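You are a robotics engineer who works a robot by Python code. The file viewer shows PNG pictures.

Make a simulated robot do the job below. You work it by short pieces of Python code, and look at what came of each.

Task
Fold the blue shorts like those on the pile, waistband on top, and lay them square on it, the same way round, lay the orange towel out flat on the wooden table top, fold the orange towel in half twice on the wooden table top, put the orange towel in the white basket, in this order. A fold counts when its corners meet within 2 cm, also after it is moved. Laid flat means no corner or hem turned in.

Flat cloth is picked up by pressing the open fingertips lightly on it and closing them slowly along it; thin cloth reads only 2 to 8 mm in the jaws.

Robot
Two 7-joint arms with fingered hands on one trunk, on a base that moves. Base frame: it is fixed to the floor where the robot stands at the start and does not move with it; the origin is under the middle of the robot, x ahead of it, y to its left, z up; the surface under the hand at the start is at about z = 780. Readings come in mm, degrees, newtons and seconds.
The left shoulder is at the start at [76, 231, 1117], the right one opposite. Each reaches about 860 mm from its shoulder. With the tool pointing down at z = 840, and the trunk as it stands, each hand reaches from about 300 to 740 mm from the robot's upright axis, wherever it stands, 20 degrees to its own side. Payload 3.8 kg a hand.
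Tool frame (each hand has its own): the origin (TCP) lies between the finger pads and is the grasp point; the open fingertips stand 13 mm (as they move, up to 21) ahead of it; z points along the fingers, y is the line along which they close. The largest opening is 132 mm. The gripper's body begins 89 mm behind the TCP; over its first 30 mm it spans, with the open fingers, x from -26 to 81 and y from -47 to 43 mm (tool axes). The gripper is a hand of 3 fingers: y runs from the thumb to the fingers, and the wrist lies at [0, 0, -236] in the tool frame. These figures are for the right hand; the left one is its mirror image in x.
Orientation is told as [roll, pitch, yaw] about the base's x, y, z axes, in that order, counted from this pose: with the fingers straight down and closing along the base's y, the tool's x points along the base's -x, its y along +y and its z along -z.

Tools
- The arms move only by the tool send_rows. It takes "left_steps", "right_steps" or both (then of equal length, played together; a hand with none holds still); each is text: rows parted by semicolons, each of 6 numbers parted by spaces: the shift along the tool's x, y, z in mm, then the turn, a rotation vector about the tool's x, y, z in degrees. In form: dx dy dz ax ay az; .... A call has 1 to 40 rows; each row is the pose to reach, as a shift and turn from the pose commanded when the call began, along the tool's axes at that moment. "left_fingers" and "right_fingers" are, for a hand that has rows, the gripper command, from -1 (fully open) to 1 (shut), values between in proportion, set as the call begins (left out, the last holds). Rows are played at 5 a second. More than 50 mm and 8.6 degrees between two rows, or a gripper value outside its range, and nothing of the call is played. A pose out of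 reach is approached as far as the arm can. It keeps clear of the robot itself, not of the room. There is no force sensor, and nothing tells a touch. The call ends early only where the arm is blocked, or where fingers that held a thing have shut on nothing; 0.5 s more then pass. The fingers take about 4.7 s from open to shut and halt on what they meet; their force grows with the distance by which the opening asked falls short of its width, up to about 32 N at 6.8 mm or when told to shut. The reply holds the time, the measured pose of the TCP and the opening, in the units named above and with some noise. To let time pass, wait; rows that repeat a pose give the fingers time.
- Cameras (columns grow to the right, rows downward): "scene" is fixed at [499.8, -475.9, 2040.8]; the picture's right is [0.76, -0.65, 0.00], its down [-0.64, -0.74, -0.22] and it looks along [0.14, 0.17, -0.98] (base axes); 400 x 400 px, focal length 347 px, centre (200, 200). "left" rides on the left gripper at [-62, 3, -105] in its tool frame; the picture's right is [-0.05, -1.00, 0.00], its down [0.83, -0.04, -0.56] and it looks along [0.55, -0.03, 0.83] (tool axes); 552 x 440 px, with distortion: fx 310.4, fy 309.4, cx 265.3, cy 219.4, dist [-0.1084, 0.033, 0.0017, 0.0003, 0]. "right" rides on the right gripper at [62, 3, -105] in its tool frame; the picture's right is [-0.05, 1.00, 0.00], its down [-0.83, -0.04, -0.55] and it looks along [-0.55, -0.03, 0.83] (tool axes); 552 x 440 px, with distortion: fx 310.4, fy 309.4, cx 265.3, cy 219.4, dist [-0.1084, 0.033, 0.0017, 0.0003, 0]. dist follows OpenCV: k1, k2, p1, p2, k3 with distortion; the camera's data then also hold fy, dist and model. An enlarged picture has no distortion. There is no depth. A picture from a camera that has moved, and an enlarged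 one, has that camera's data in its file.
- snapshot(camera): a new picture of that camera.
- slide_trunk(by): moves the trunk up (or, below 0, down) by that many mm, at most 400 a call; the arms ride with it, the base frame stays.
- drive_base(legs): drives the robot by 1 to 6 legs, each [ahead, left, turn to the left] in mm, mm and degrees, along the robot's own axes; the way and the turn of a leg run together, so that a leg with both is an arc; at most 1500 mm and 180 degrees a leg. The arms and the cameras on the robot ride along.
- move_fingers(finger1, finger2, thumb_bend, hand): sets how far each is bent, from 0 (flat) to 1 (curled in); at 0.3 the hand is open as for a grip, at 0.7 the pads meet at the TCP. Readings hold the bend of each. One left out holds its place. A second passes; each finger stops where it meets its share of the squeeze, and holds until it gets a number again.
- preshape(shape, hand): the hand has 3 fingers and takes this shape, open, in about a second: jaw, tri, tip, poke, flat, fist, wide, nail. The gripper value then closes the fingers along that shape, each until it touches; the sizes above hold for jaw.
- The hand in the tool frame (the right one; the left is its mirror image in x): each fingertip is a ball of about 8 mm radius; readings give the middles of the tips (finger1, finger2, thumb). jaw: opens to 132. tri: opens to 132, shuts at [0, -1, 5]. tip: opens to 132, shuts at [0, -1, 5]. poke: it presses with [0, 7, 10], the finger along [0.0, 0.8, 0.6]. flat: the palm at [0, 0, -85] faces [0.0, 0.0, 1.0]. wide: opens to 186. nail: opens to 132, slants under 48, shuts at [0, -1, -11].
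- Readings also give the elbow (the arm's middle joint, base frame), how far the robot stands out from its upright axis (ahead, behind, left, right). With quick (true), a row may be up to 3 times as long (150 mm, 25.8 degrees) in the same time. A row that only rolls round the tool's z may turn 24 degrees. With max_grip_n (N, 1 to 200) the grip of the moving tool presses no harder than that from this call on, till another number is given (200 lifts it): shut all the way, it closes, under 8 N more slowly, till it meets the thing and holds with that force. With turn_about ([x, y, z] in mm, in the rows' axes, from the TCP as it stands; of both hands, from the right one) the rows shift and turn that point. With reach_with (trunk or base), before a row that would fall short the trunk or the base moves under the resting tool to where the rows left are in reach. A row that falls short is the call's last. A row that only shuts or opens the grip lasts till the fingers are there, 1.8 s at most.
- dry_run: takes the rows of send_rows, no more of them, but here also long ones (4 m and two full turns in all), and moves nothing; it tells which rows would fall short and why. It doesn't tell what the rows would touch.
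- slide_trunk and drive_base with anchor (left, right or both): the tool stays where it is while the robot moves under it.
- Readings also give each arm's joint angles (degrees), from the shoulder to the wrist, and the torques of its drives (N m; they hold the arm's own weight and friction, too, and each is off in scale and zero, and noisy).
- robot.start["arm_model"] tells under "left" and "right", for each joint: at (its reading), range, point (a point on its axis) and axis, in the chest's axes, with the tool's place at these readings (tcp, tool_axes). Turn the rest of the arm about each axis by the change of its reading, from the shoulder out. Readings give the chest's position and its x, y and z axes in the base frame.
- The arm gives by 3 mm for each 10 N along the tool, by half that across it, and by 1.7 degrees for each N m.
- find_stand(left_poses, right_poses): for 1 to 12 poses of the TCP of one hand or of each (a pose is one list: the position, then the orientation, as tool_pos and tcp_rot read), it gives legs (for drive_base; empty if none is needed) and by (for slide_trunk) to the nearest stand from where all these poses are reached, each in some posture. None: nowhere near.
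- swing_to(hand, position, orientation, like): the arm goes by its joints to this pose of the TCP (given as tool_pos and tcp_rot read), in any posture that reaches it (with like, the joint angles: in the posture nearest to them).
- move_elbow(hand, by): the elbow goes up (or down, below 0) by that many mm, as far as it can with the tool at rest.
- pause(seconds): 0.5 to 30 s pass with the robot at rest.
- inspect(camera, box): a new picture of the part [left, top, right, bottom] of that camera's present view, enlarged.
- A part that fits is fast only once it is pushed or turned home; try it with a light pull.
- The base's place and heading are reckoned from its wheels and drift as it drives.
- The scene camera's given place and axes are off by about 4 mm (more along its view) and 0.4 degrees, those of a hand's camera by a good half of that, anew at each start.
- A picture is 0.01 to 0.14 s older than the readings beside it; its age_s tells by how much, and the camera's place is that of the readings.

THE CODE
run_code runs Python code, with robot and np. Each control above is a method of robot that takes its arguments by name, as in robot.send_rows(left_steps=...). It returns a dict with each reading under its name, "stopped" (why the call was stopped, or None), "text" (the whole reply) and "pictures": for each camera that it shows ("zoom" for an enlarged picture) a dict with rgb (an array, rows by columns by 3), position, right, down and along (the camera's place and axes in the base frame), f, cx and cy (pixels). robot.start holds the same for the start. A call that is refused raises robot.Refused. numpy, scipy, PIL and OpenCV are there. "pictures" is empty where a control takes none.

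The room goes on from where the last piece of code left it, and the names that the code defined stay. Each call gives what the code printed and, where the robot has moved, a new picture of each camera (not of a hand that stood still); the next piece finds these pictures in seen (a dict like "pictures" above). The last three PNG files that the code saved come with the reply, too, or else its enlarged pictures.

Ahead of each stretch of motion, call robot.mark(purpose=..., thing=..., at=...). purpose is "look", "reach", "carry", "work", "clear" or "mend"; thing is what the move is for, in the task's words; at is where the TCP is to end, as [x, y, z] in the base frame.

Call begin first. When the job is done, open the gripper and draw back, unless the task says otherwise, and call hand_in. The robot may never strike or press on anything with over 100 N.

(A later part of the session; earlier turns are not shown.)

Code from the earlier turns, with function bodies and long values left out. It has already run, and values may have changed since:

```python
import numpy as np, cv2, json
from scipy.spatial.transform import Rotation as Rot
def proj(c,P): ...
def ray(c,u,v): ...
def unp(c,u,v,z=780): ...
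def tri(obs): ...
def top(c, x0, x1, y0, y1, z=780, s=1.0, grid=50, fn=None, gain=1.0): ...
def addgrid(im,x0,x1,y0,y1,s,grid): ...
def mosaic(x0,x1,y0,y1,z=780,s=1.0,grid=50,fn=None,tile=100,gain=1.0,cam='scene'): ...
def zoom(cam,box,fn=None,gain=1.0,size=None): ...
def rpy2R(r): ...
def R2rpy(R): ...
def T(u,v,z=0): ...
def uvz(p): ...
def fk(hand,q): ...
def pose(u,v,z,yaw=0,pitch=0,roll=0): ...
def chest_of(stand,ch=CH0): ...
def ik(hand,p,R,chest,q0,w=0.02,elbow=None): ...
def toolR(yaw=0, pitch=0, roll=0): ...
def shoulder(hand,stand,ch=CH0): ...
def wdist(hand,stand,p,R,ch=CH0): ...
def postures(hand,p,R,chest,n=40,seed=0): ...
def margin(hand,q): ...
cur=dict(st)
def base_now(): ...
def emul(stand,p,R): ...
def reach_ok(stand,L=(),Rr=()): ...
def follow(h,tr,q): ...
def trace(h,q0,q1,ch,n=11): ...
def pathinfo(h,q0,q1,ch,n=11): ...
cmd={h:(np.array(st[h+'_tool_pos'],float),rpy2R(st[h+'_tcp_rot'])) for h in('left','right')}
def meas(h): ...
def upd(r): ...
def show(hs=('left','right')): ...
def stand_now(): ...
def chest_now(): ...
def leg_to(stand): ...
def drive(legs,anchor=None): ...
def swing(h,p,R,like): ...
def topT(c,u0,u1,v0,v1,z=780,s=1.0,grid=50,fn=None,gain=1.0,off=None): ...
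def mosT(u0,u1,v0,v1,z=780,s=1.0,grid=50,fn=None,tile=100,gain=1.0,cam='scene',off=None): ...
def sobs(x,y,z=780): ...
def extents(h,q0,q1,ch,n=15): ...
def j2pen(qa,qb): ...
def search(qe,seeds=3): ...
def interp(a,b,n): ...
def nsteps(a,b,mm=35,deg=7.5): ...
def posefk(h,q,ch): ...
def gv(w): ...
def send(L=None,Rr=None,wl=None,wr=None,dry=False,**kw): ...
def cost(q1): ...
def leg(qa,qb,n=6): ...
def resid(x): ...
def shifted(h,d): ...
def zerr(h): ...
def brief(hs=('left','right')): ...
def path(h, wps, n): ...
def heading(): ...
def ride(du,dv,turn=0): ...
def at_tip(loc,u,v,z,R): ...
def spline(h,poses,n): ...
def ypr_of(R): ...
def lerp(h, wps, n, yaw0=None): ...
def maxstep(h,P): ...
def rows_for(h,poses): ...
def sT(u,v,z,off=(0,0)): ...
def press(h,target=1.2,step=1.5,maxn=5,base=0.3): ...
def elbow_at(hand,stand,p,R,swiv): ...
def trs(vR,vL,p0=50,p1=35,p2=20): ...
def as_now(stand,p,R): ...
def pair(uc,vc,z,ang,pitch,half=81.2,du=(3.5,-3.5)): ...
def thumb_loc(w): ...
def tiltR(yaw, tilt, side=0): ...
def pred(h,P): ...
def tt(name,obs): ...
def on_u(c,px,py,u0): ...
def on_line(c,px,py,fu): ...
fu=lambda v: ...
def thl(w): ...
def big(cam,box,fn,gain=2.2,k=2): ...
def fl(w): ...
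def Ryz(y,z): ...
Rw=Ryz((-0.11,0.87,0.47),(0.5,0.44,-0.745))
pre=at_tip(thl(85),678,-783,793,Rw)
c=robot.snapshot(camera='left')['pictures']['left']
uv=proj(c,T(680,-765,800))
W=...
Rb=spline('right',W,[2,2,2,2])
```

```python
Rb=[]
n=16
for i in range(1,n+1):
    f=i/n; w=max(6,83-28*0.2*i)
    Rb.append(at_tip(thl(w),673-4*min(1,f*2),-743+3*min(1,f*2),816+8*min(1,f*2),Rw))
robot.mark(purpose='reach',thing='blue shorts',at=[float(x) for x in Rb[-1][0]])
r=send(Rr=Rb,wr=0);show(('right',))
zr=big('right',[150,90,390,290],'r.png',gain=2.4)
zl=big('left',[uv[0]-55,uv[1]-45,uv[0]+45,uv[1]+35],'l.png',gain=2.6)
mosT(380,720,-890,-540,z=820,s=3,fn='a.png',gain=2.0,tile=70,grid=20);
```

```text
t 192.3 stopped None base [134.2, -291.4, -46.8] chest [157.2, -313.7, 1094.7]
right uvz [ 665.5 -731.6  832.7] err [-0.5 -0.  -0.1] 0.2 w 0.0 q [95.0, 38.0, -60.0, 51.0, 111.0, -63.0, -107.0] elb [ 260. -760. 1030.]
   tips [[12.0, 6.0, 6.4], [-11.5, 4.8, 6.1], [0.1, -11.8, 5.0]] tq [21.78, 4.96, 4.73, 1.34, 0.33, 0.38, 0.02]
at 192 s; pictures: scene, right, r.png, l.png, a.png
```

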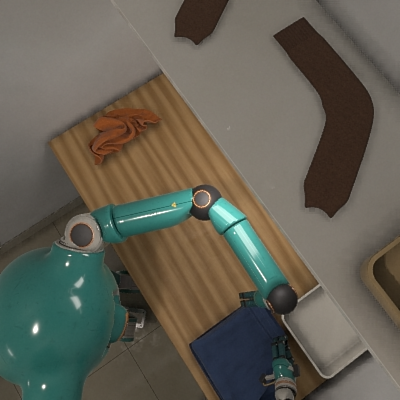

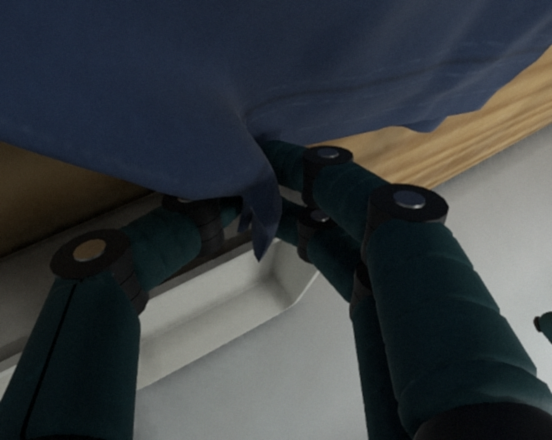

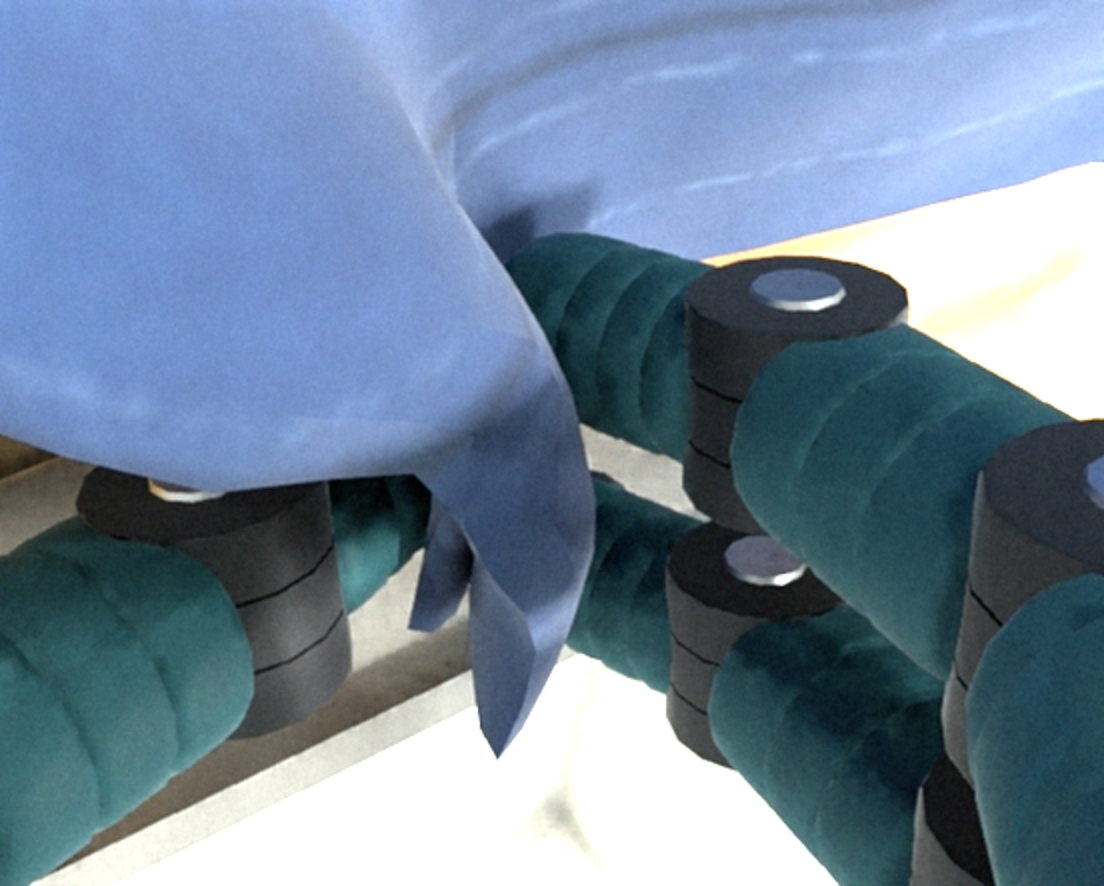

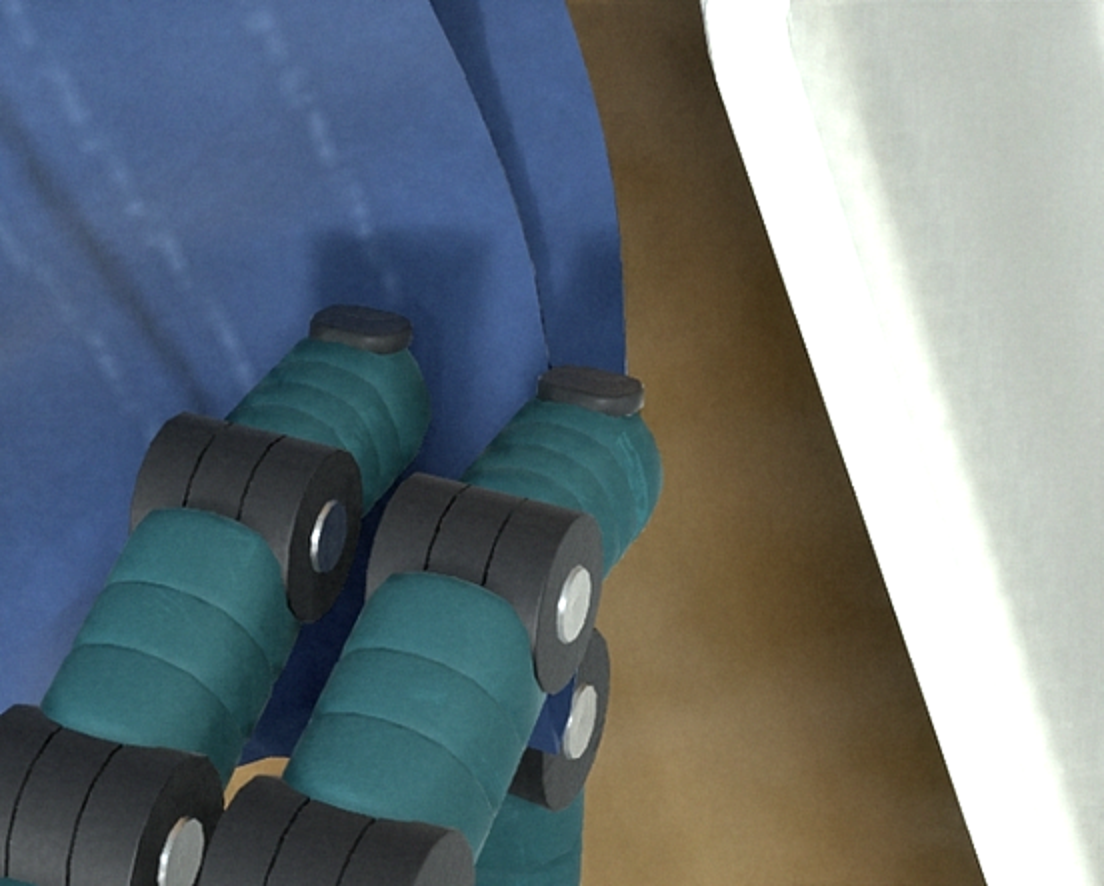

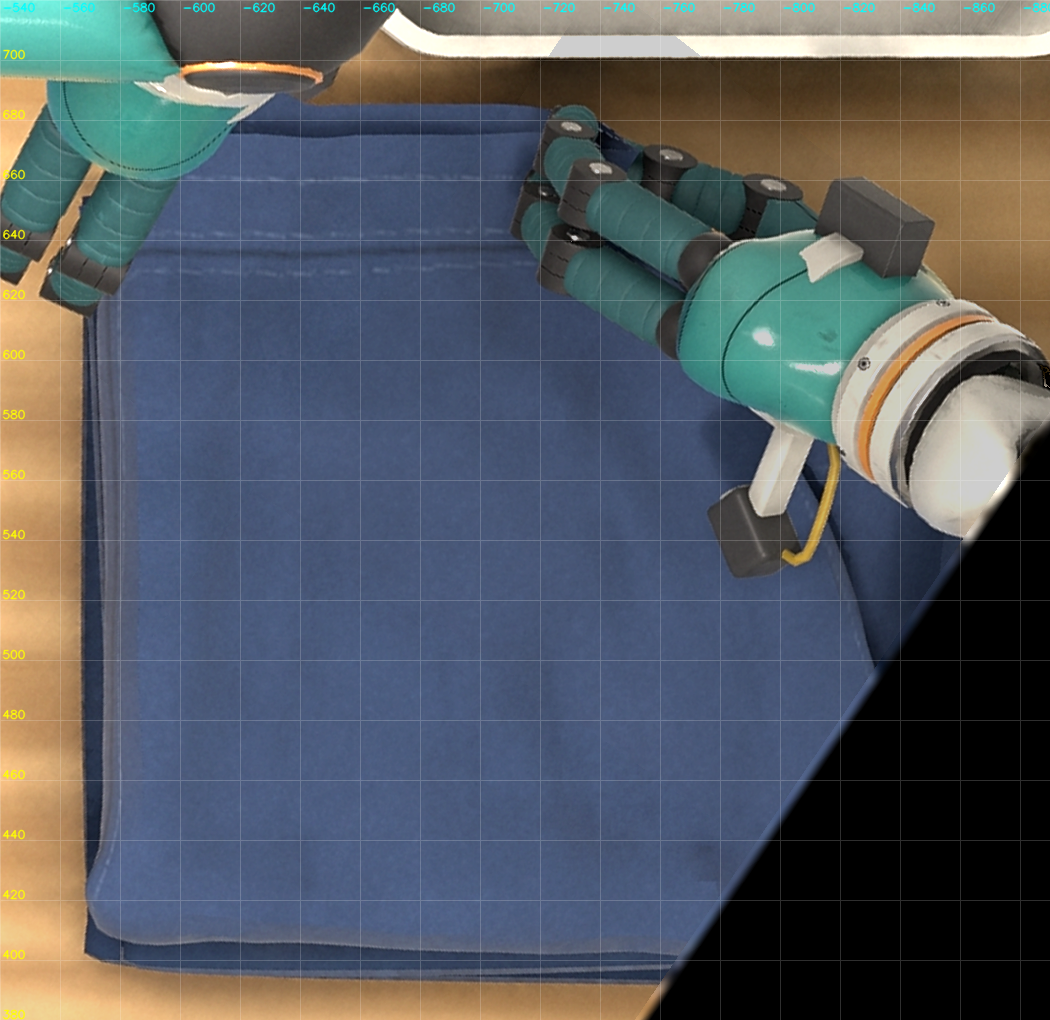

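```python
Rb=interp(cmd['right'],shifted('right',(-24,-1,2)),4)
robot.mark(purpose='work',thing='blue shorts',at=[float(x) for x in Rb[-1][0]])
r=send(Rr=Rb);show(('right',))
mosT(360,720,-890,-540,z=820,s=3,fn='a.png',gain=2.0,tile=70,grid=20)
zl=big('left',[90,100,350,390],'l.png',gain=2.6)
```

```text
t 193.7 stopped None base [134.2, -291.4, -46.8] chest [157.3, -313.7, 1094.7]
right uvz [ 641.4 -732.9  834.7] err [-0.6 -0.4 -0.1] 0.2 w 0.0 q [92.0, 44.0, -60.0, 60.0, 110.0, -62.0, -103.0] elb [ 230. -779. 1028.]
   tips [[12.0, 6.0, 6.4], [-11.5, 4.8, 6.1], [0.1, -11.8, 5.0]] tq [19.76, 5.08, 5.14, 0.8, 0.41, 0.1, -0.05]
at 194 s; pictures: scene, right, a.png, l.png
```

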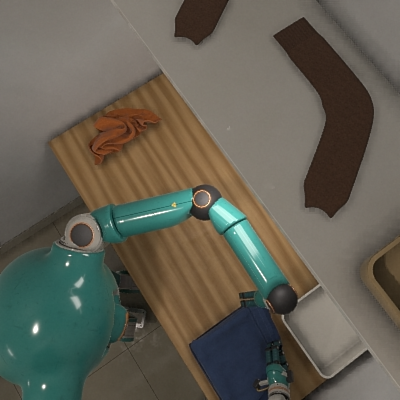

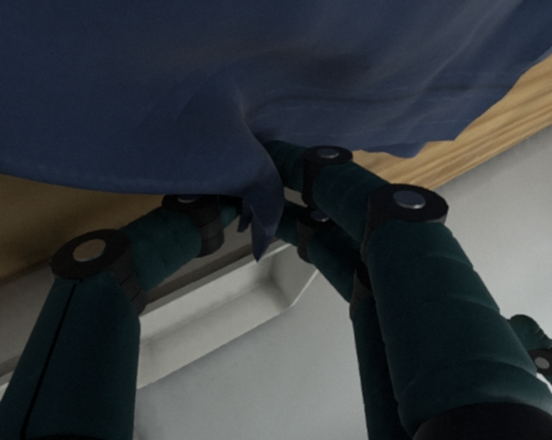

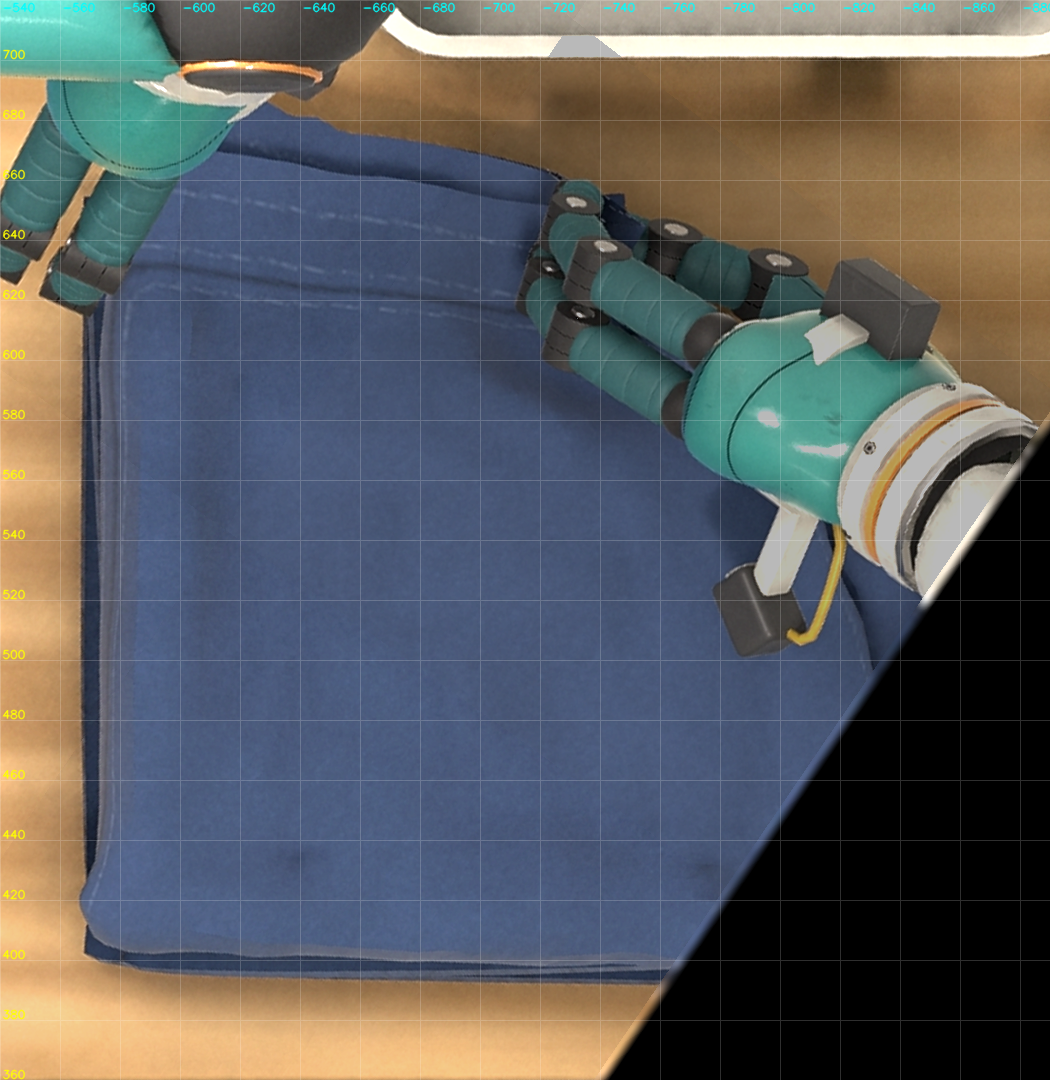

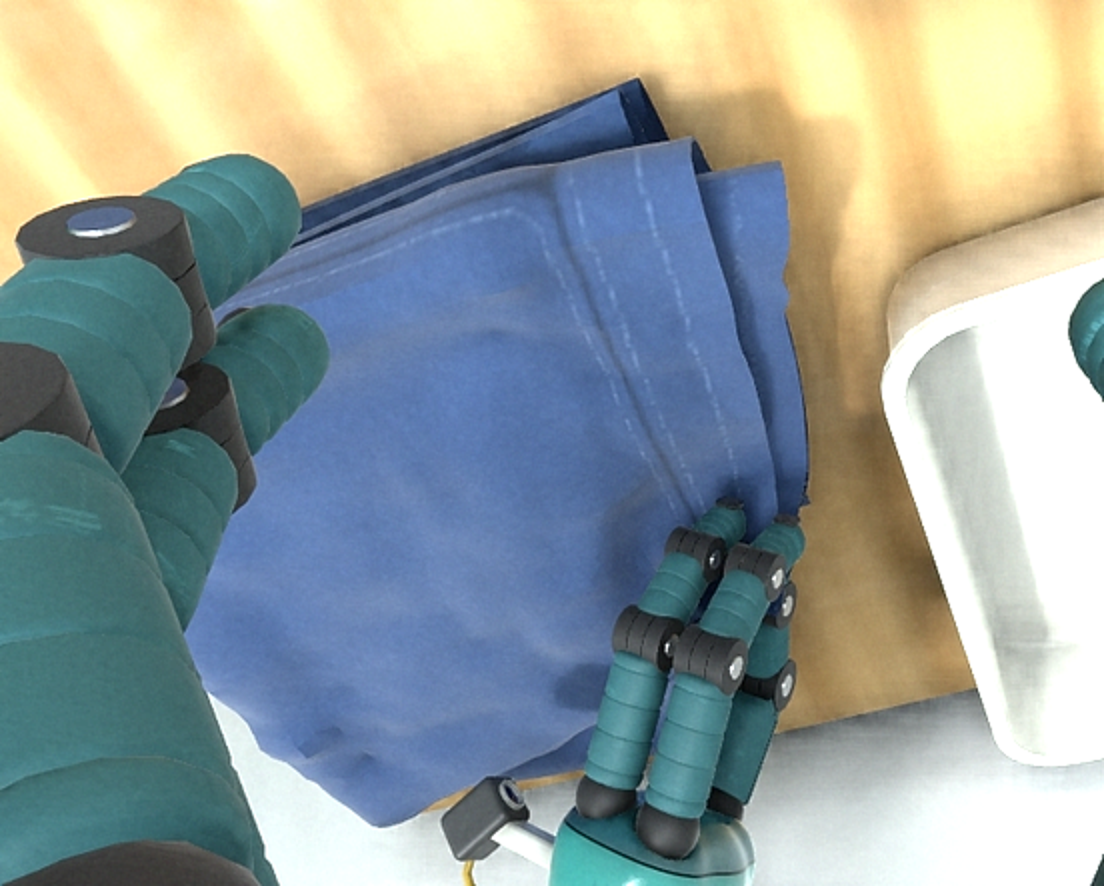

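```python
Rl=Ryz((-0.11,-0.74,0.66),(0.14,-0.67,-0.73))
print(np.round(ypr_of(Rl),1))
def thlL(w): return np.array([-0.2,-(w/2+8.8),4.3])
preL=at_tip(thlL(70),679,-548,793,Rl)
midR=Rot.from_matrix(cmd['left'][1])
Lb=spline('left',[(T(685,-545,915),toolR(120,5,-18)),at_tip(thlL(70),679,-535,825,Rl),preL],[7,8,3])
print(maxstep('left',Lb))
for i,(p,R) in enumerate(Lb):
    w=max(70,109-5.6*i);print(uvz(p).round(),'thumb',uvz(p+R@thl(w)).round(),'fing',uvz(p+R@fl(w)).round())
pred('left',Lb)
send(L=Lb,dry=True);
```

```text
[173.6   8.  -42.5]
(np.float64(12.5), np.float64(8.2))
[ 689. -556.  954.] thumb [ 750. -574.  950.] fing [ 630. -539.  949.]
[ 689. -553.  948.] thumb [ 749. -562.  944.] fing [ 630. -544.  942.]
[ 688. -550.  941.] thumb [ 746. -552.  937.] fing [ 632. -550.  936.]
[ 687. -548.  935.] thumb [ 742. -542.  930.] fing [ 634. -555.  931.]
[ 687. -546.  928.] thumb [ 737. -534.  923.] fing [ 638. -560.  925.]
[ 686. -545.  922.] thumb [ 732. -528.  915.] fing [ 642. -565.  920.]
[ 685. -545.  915.] thumb [ 726. -523.  907.] fing [ 646. -569.  914.]
[ 684. -546.  908.] thumb [ 720. -522.  897.] fing [ 650. -572.  911.]
[ 683. -547.  902.] thumb [ 715. -521.  887.] fing [ 652. -576.  908.]
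[ 681. -549.  895.] thumb [ 709. -521.  877.] fing [ 654. -581.  904.]
[ 679. -552.  888.] thumb [ 703. -522.  867.] fing [ 656. -586.  901.]
[ 677. -555.  881.] thumb [ 697. -524.  857.] fing [ 659. -590.  897.]
[ 676. -558.  874.] thumb [ 691. -527.  847.] fing [ 662. -594.  893.]
[ 674. -561.  866.] thumb [ 685. -531.  836.] fing [ 665. -597.  888.]
[ 674. -565.  857.] thumb [ 680. -535.  825.] fing [ 670. -599.  882.]
[ 674. -568.  847.] thumb [ 679. -539.  815.] fing [ 670. -603.  872.]
[ 674. -573.  837.] thumb [ 679. -543.  805.] fing [ 670. -608.  861.]
[ 674. -578.  825.] thumb [ 680. -548.  793.] fing [ 670. -612.  850.]
left [ 689. -556.  954.] [ 117.   53.  -75.   80.  100.  -92. -103.] 0.0 elb [ 681. -247. 1162.]
left [ 687. -548.  935.] [113.  60. -74.  92.  96. -81. -75.] 0.0 elb [ 693. -204. 1152.]
left [ 685. -545.  915.] [109.  65. -75. 102.  88. -72. -45.] 0.0 elb [ 699. -175. 1142.]
left [ 681. -549.  895.] [102.  69. -73. 108.  83. -61. -23.] 0.0 elb [ 702. -144. 1122.]
left [ 676. -558.  874.] [ 94.  70. -70. 113.  69. -51.   4.] 0.0 elb [ 702. -124. 1095.]
left [ 674. -568.  847.] [ 86.  68. -67. 115.  54. -47.  26.] 0.0 elb [ 700. -120. 1058.]
left [ 674. -578.  825.] [ 84.  65. -68. 113.  51. -46.  26.] 0.0 elb [ 698. -130. 1043.]
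every row is in reach
left fingertips at the last pose, as now bent (base frame): [[580.0, -698.0, 859.0], [604.0, -700.0, 864.0], [616.0, -606.0, 780.0]]
at 194 s; pictures: scene
```

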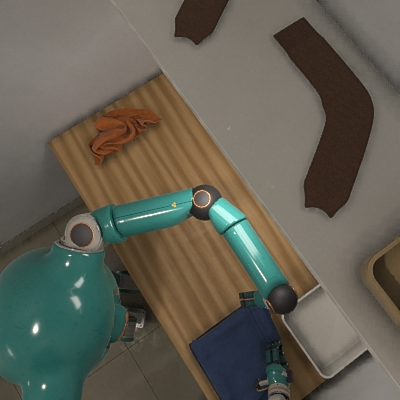

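```python
robot.mark(purpose='reach',thing='blue shorts',at=[float(x) for x in preL[0]])
r=send(L=Lb,wl=70);show(('left',))
zl=big('left',[200,60,480,290],'l.png',gain=2.4)
mosT(580,720,-700,-510,z=810,s=5,fn='a.png',gain=2.0,tile=50,grid=20);
```

```text
t 197.7 stopped None base [134.2, -291.4, -46.8] chest [157.3, -313.5, 1095.7]
left uvz [ 673.5 -578.2  824.4] err [-0.3 -0.5 -0.7] 0.2 w 68.9 q [86.0, 66.0, -71.0, 112.0, 51.0, -45.0, 28.0] elb [ 700. -132. 1052.]
   tips [[-11.4, 42.8, 4.4], [12.4, 42.9, 4.4], [0.3, -44.1, 4.0]] tq [13.44, 5.19, 6.7, 2.02, -0.42, 0.46, 0.08]
at 198 s; pictures: scene, left, l.png, a.png
```

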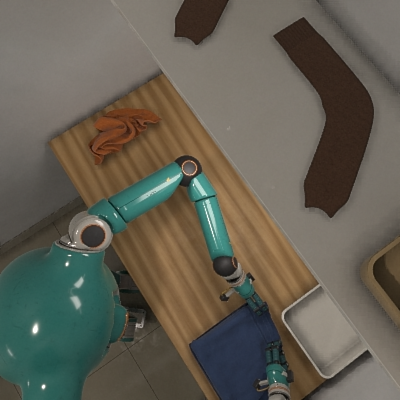

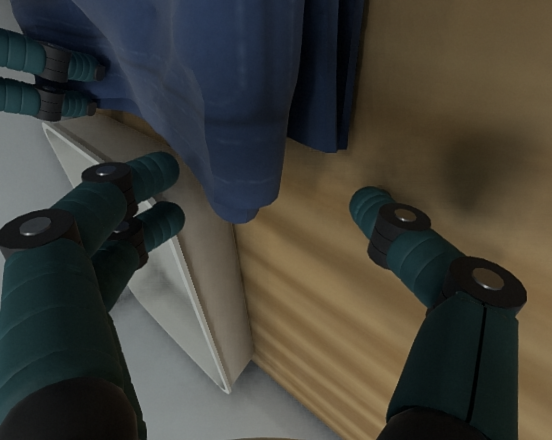

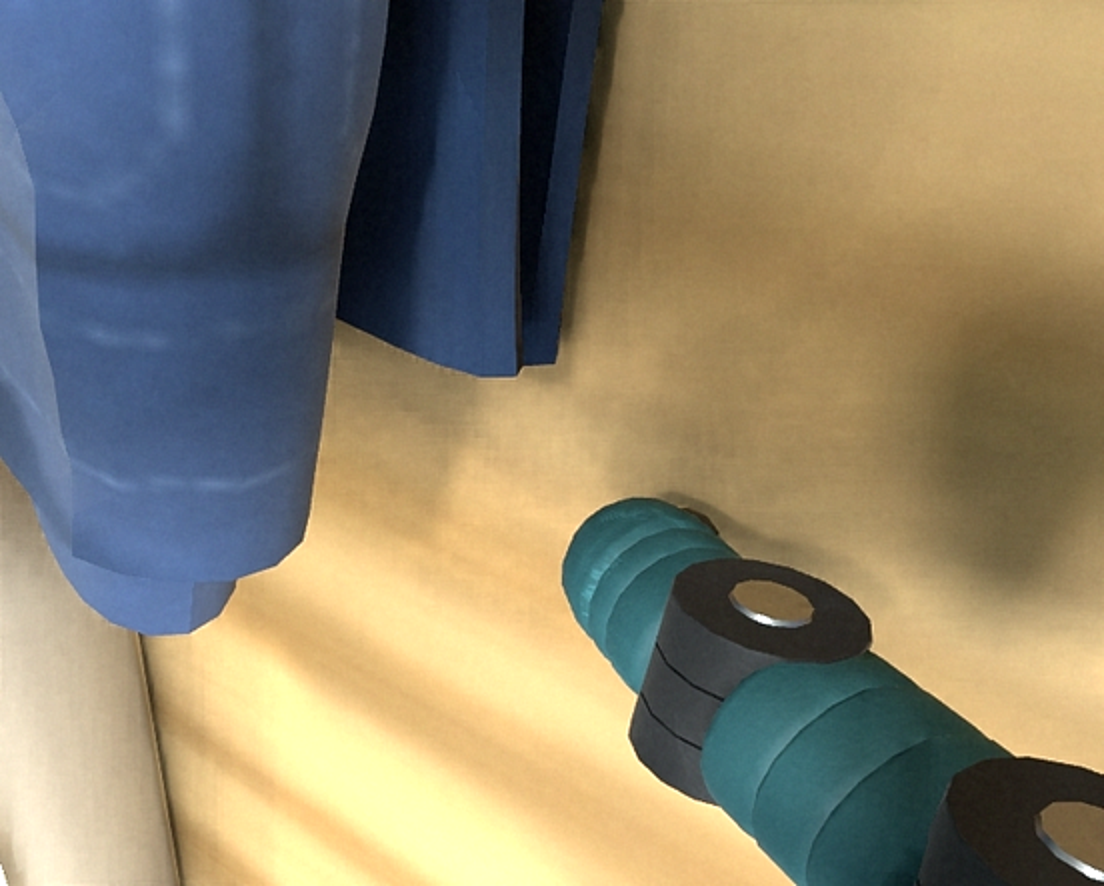

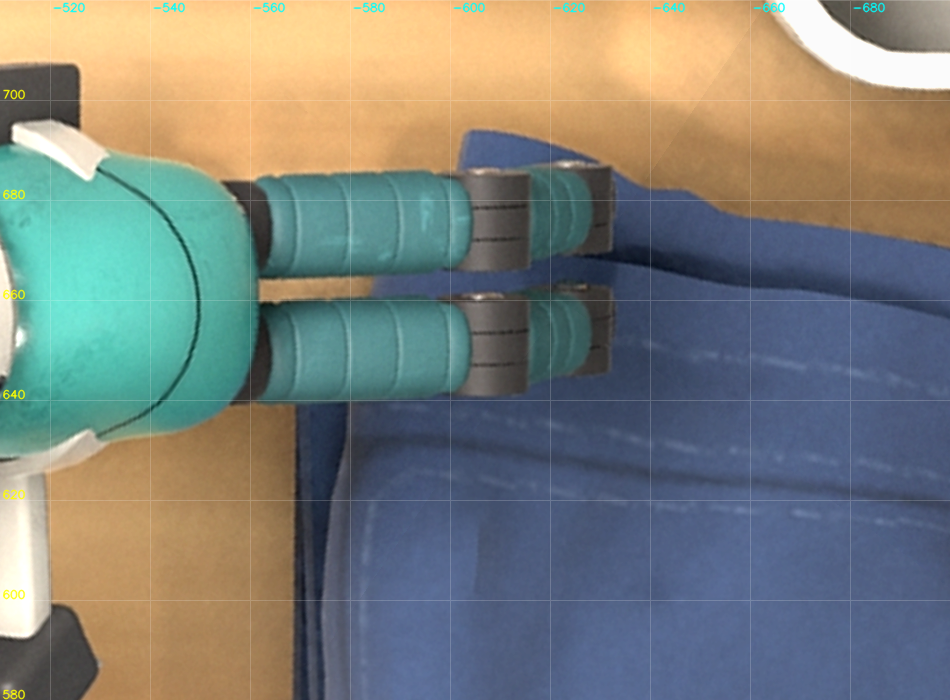

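```python
W=[at_tip(thlL(69),679,-575,793,Rl),at_tip(thlL(69),678,-600,793,Rl),at_tip(thlL(69),676,-612,800,Rl),at_tip(thlL(69),671,-614,813,Rl)]
Lb=spline('left',W,[2,2,2,2])
robot.mark(purpose='reach',thing='blue shorts',at=[float(x) for x in Lb[-1][0]])
r=send(L=Lb);show(('left',))
zl=big('left',[200,60,480,290],'l.png',gain=2.4)
zr=big('right',[330,20,552,220],'r.png',gain=2.4)
```

```text
t 199.8 stopped None base [134.2, -291.4, -46.8] chest [157.2, -313.5, 1095.7]
left uvz [ 665.5 -643.6  844.2] err [-0.3 -0.3 -0.6] 0.2 w 69.0 q [92.0, 55.0, -70.0, 103.0, 54.0, -49.0, 26.0] elb [ 694. -194. 1049.]
   tips [[-11.4, 42.8, 4.4], [12.4, 42.9, 4.4], [0.3, -44.1, 4.0]] tq [15.78, 3.67, 7.55, 1.88, -0.33, 0.52, 0.02]
at 200 s; pictures: scene, left, l.png, r.png
```

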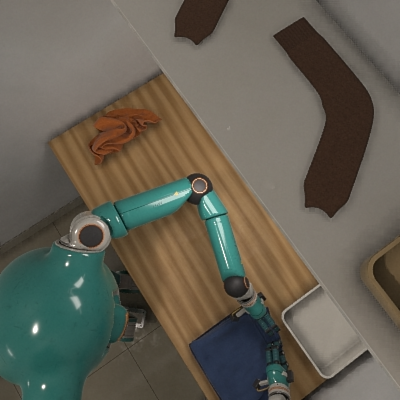

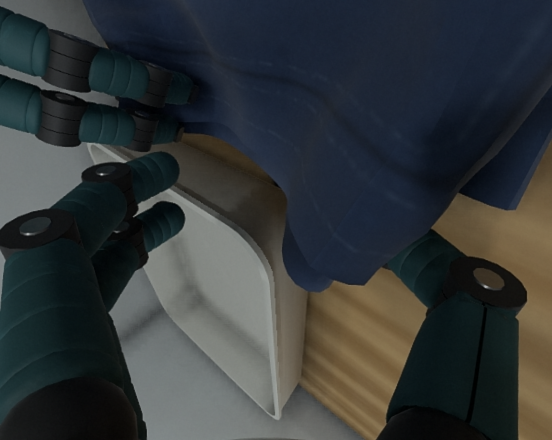

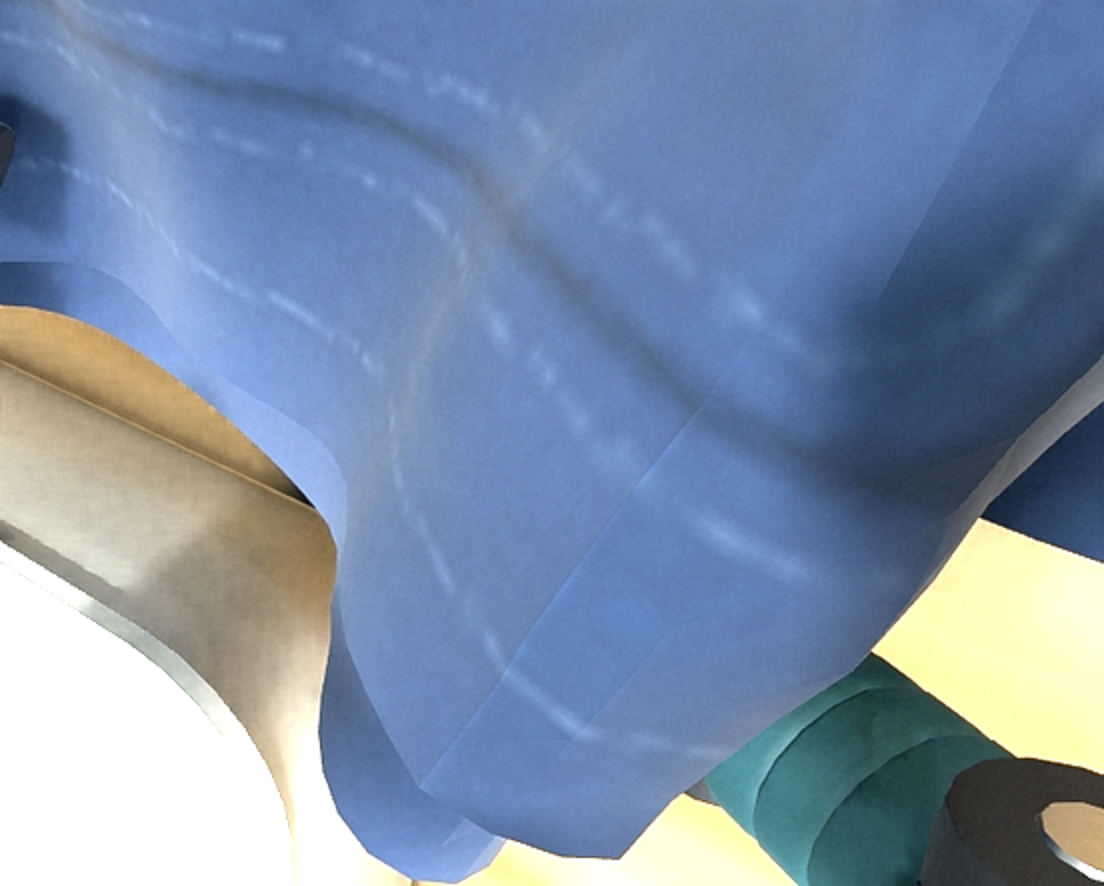

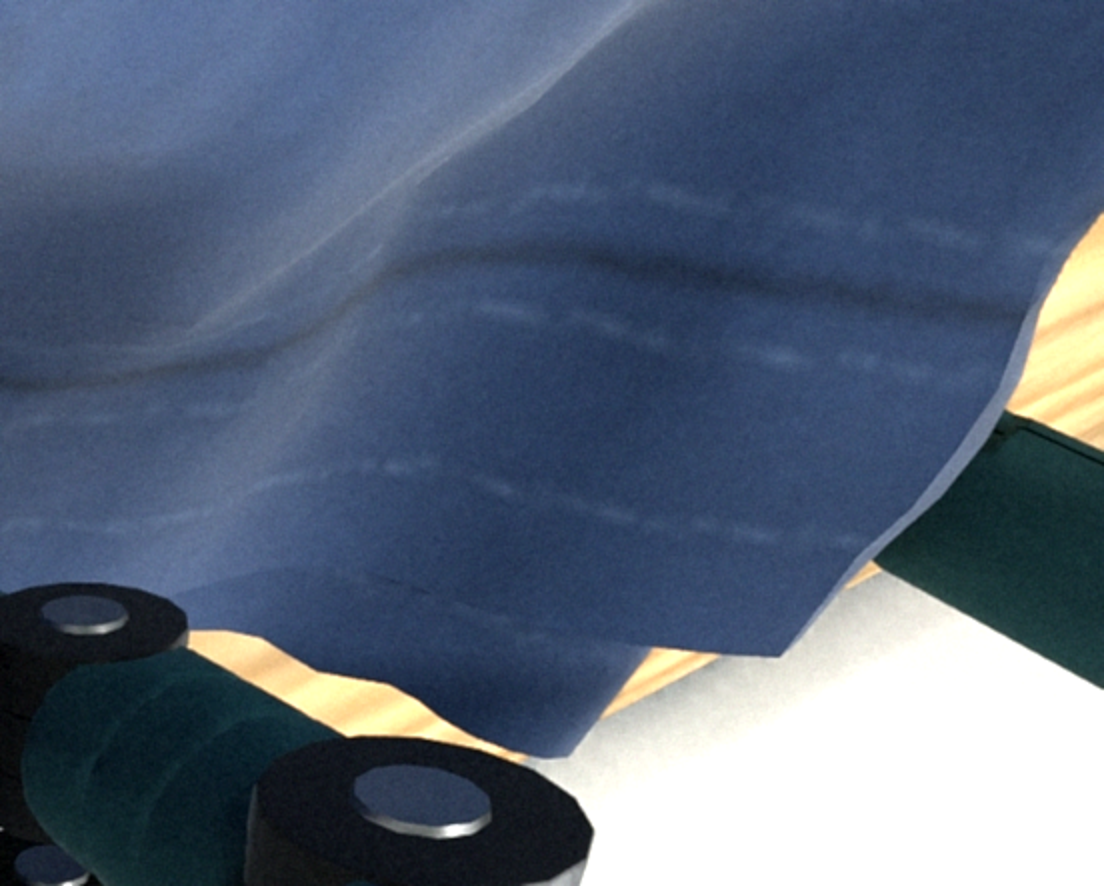

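```python
Lb=[]
n=13
for i in range(1,n+1):
    f=i/n; w=max(6,69-28*0.2*i)
    Lb.append(at_tip(thlL(w),671-2*min(1,2*f),-614,813+7*min(1,f*2),Rl))
robot.mark(purpose='reach',thing='blue shorts',at=[float(x) for x in Lb[-1][0]])
r=send(L=Lb,wl=0);show(('left',))
zl=big('left',[150,60,430,290],'l.png',gain=2.4)
mosT(360,720,-890,-540,z=820,s=3,fn='a.png',gain=2.0,tile=70,grid=20);
```

```text
t 203.2 stopped None base [134.2, -291.4, -46.8] chest [157.2, -313.4, 1095.7]
left uvz [ 666.9 -620.   830.6] err [-0.4 -0.1 -0.4] 0.3 w 0.0 q [89.0, 58.0, -70.0, 106.0, 52.0, -48.0, 27.0] elb [ 697. -172. 1044.]
   tips [[-12.1, 6.3, 6.9], [11.6, 5.2, 6.5], [0.2, -12.8, 6.3]] tq [14.64, 4.68, 6.89, 1.99, -0.37, 0.46, 0.05]
at 203 s; pictures: scene, left, l.png, a.png
```

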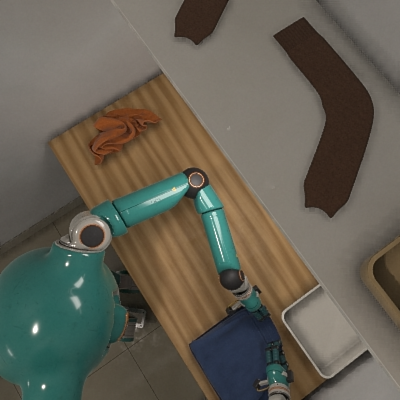

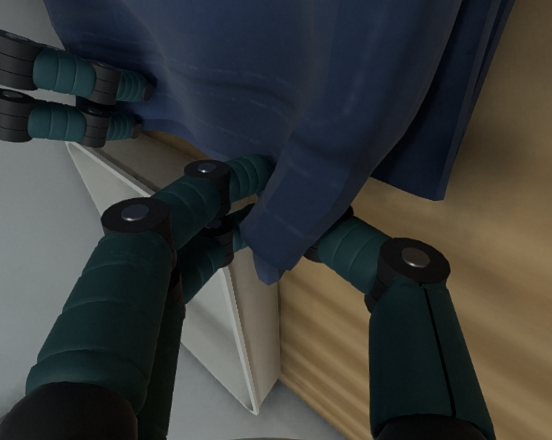

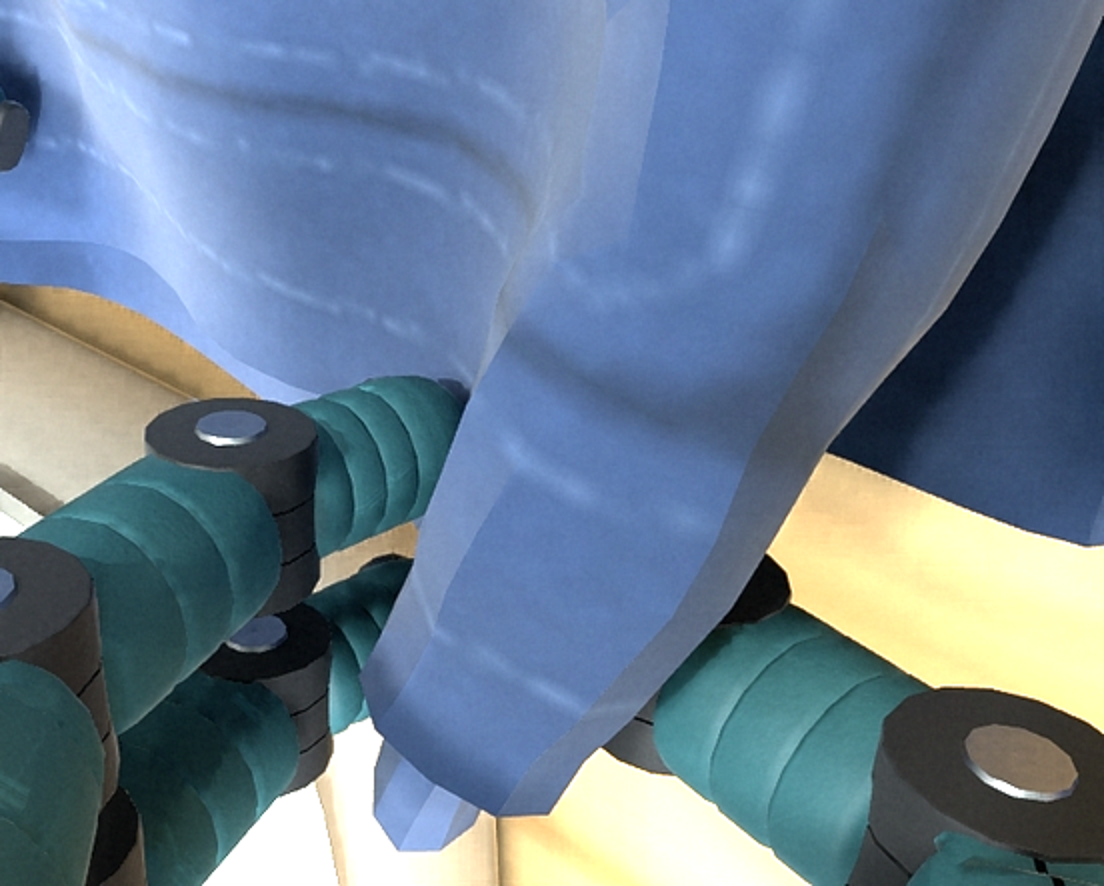

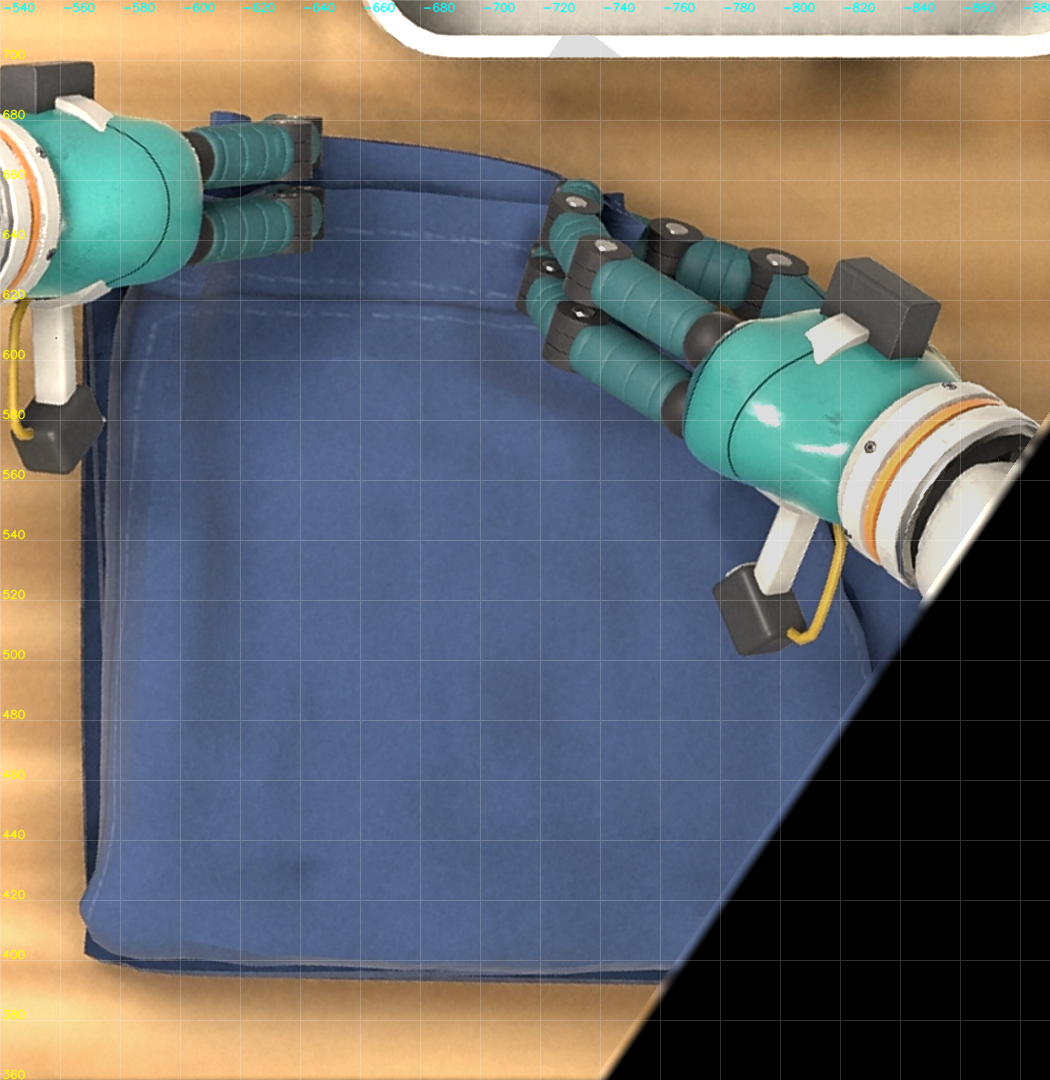

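```python
Lb=interp(cmd['left'],shifted('left',(-24,10,6)),4);Rb=interp(cmd['right'],shifted('right',(-5,2,4)),4)
robot.mark(purpose='work',thing='blue shorts',at=[float(x) for x in Lb[-1][0]])
r=send(L=Lb,Rr=Rb);show()
mosT(360,720,-890,-540,z=820,s=3,fn='a.png',gain=2.0,tile=70,grid=20);
```

```text
t 204.7 stopped None base [134.2, -291.4, -46.8] chest [157.2, -313.5, 1095.7]
left uvz [ 643.1 -610.3  836.5] err [-0.2 -0.4 -0.5] 0.2 w 0.0 q [89.0, 59.0, -70.0, 112.0, 48.0, -50.0, 32.0] elb [ 698. -169. 1046.]
   tips [[-11.9, 5.0, 7.4], [12.4, 3.3, 5.6], [-0.2, -11.1, 5.0]] tq [13.13, 4.97, 6.71, 2.69, -0.16, 0.12, 0.04]
right uvz [ 636.5 -730.4  838.4] err [-0.5  0.1 -0.4] 0.2 w 0.0 q [93.0, 45.0, -62.0, 62.0, 111.0, -60.0, -102.0] elb [ 225. -783. 1034.]
   tips [[11.8, 6.8, 7.1], [-12.1, 4.6, 5.8], [0.1, -11.8, 5.0]] tq [20.8, 6.02, 5.57, -0.06, 0.02, 0.4, -0.06]
at 205 s; pictures: scene, right, left, a.png
```

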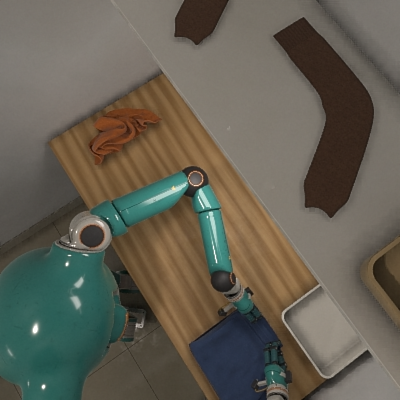

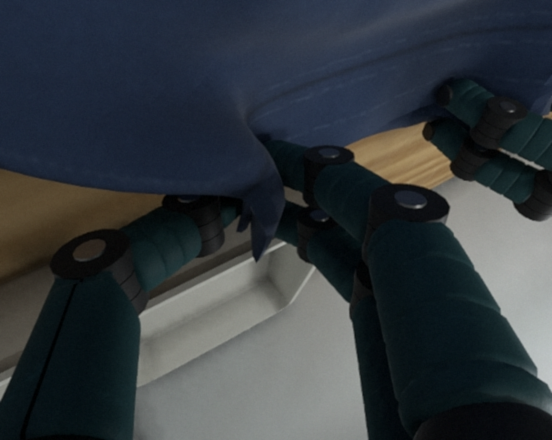

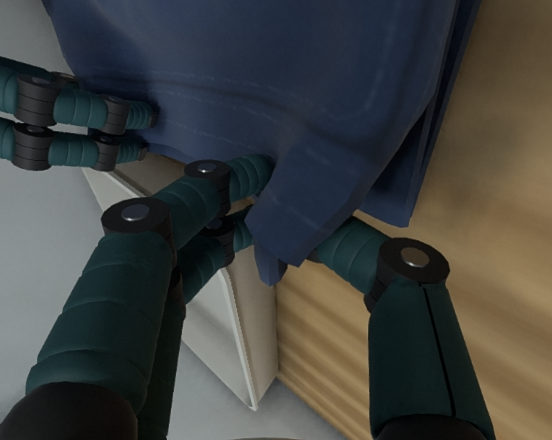

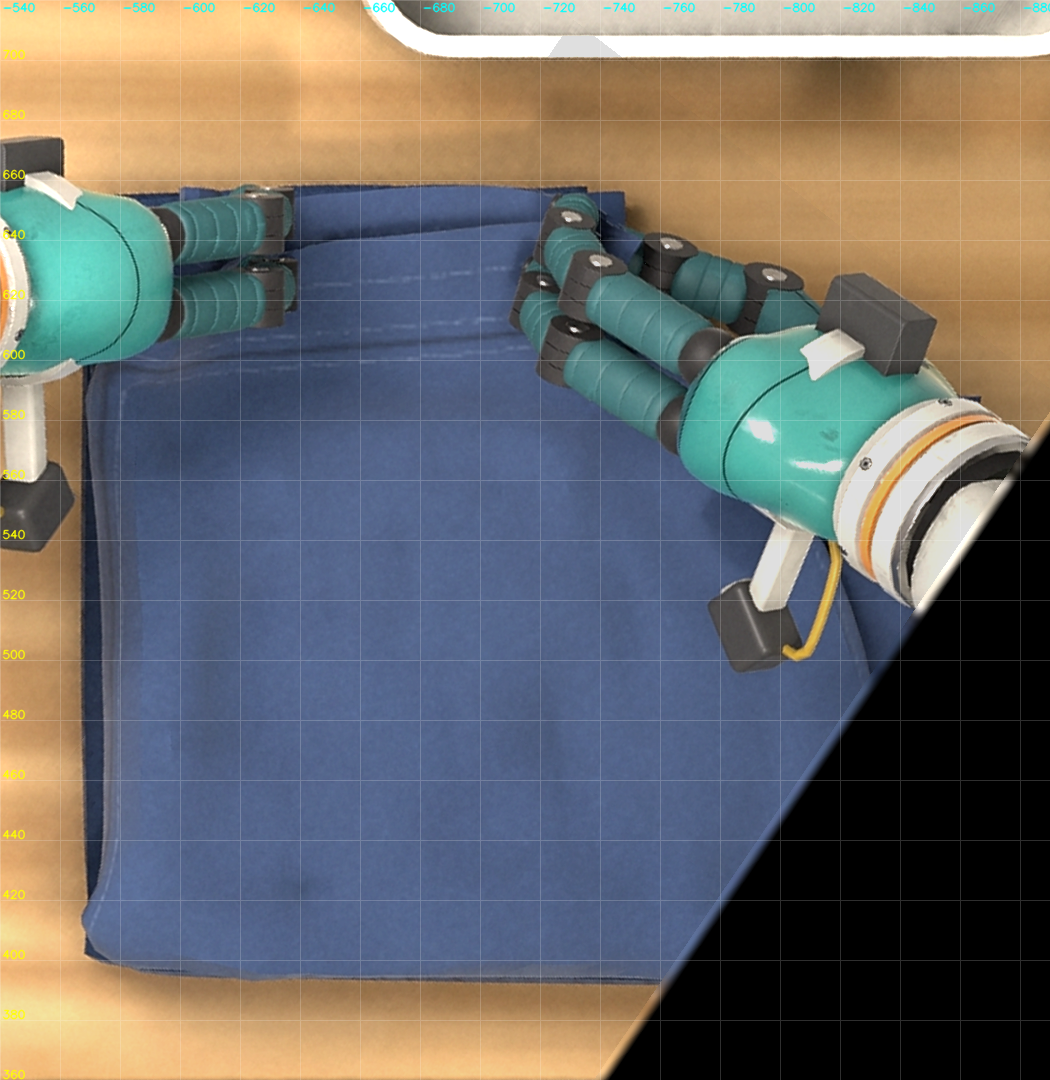

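```python
def thumb_now(h):
    p,R=cmd[h];return uvz(p+R@np.array(cur[h+'_fingertips'][2]))
print(thumb_now('left').round(1),thumb_now('right').round(1))
Lb=interp(cmd['left'],shifted('left',(13,4,-13)),4);Rb=interp(cmd['right'],shifted('right',(14,0,-16)),4)
robot.mark(purpose='work',thing='blue shorts',at=[float(x) for x in Lb[-1][0]])
r=send(L=Lb,Rr=Rb);show()
print(thumb_now('left').round(1),thumb_now('right').round(1))
mosT(360,720,-890,-540,z=820,s=3,fn='a.png',gain=2.0,tile=70,grid=20);
```

```text
[ 645. -605.  826.] [ 640.6 -738.7  829.6]
t 205.9 stopped None base [134.2, -291.4, -46.8] chest [156.9, -313.3, 1095.8]
left uvz [ 654.8 -607.2  824.8] err [-1.5 -1.3  0.8] 0.3 w 0.0 q [87.0, 60.0, -71.0, 110.0, 48.0, -48.0, 30.0] elb [ 697. -162. 1041.]
   tips [[-11.9, 5.0, 7.4], [12.4, 3.3, 5.6], [-0.2, -11.1, 5.0]] tq [12.34, 6.4, 5.76, 1.99, -0.17, -0.24, 0.0]
right uvz [ 649.7 -730.1  823.5] err [-1.3  0.4  0.7] 0.3 w 0.0 q [93.0, 41.0, -61.0, 56.0, 111.0, -61.0, -105.0] elb [ 242. -771. 1026.]
   tips [[11.5, 7.9, 7.7], [-12.1, 4.6, 5.8], [0.1, -11.8, 5.0]] tq [19.94, 6.09, 4.62, -0.63, -0.37, 0.65, -0.09]
[ 658. -601.  813.] [ 654.6 -738.7  813.6]
at 206 s; pictures: scene, right, left, a.png
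```

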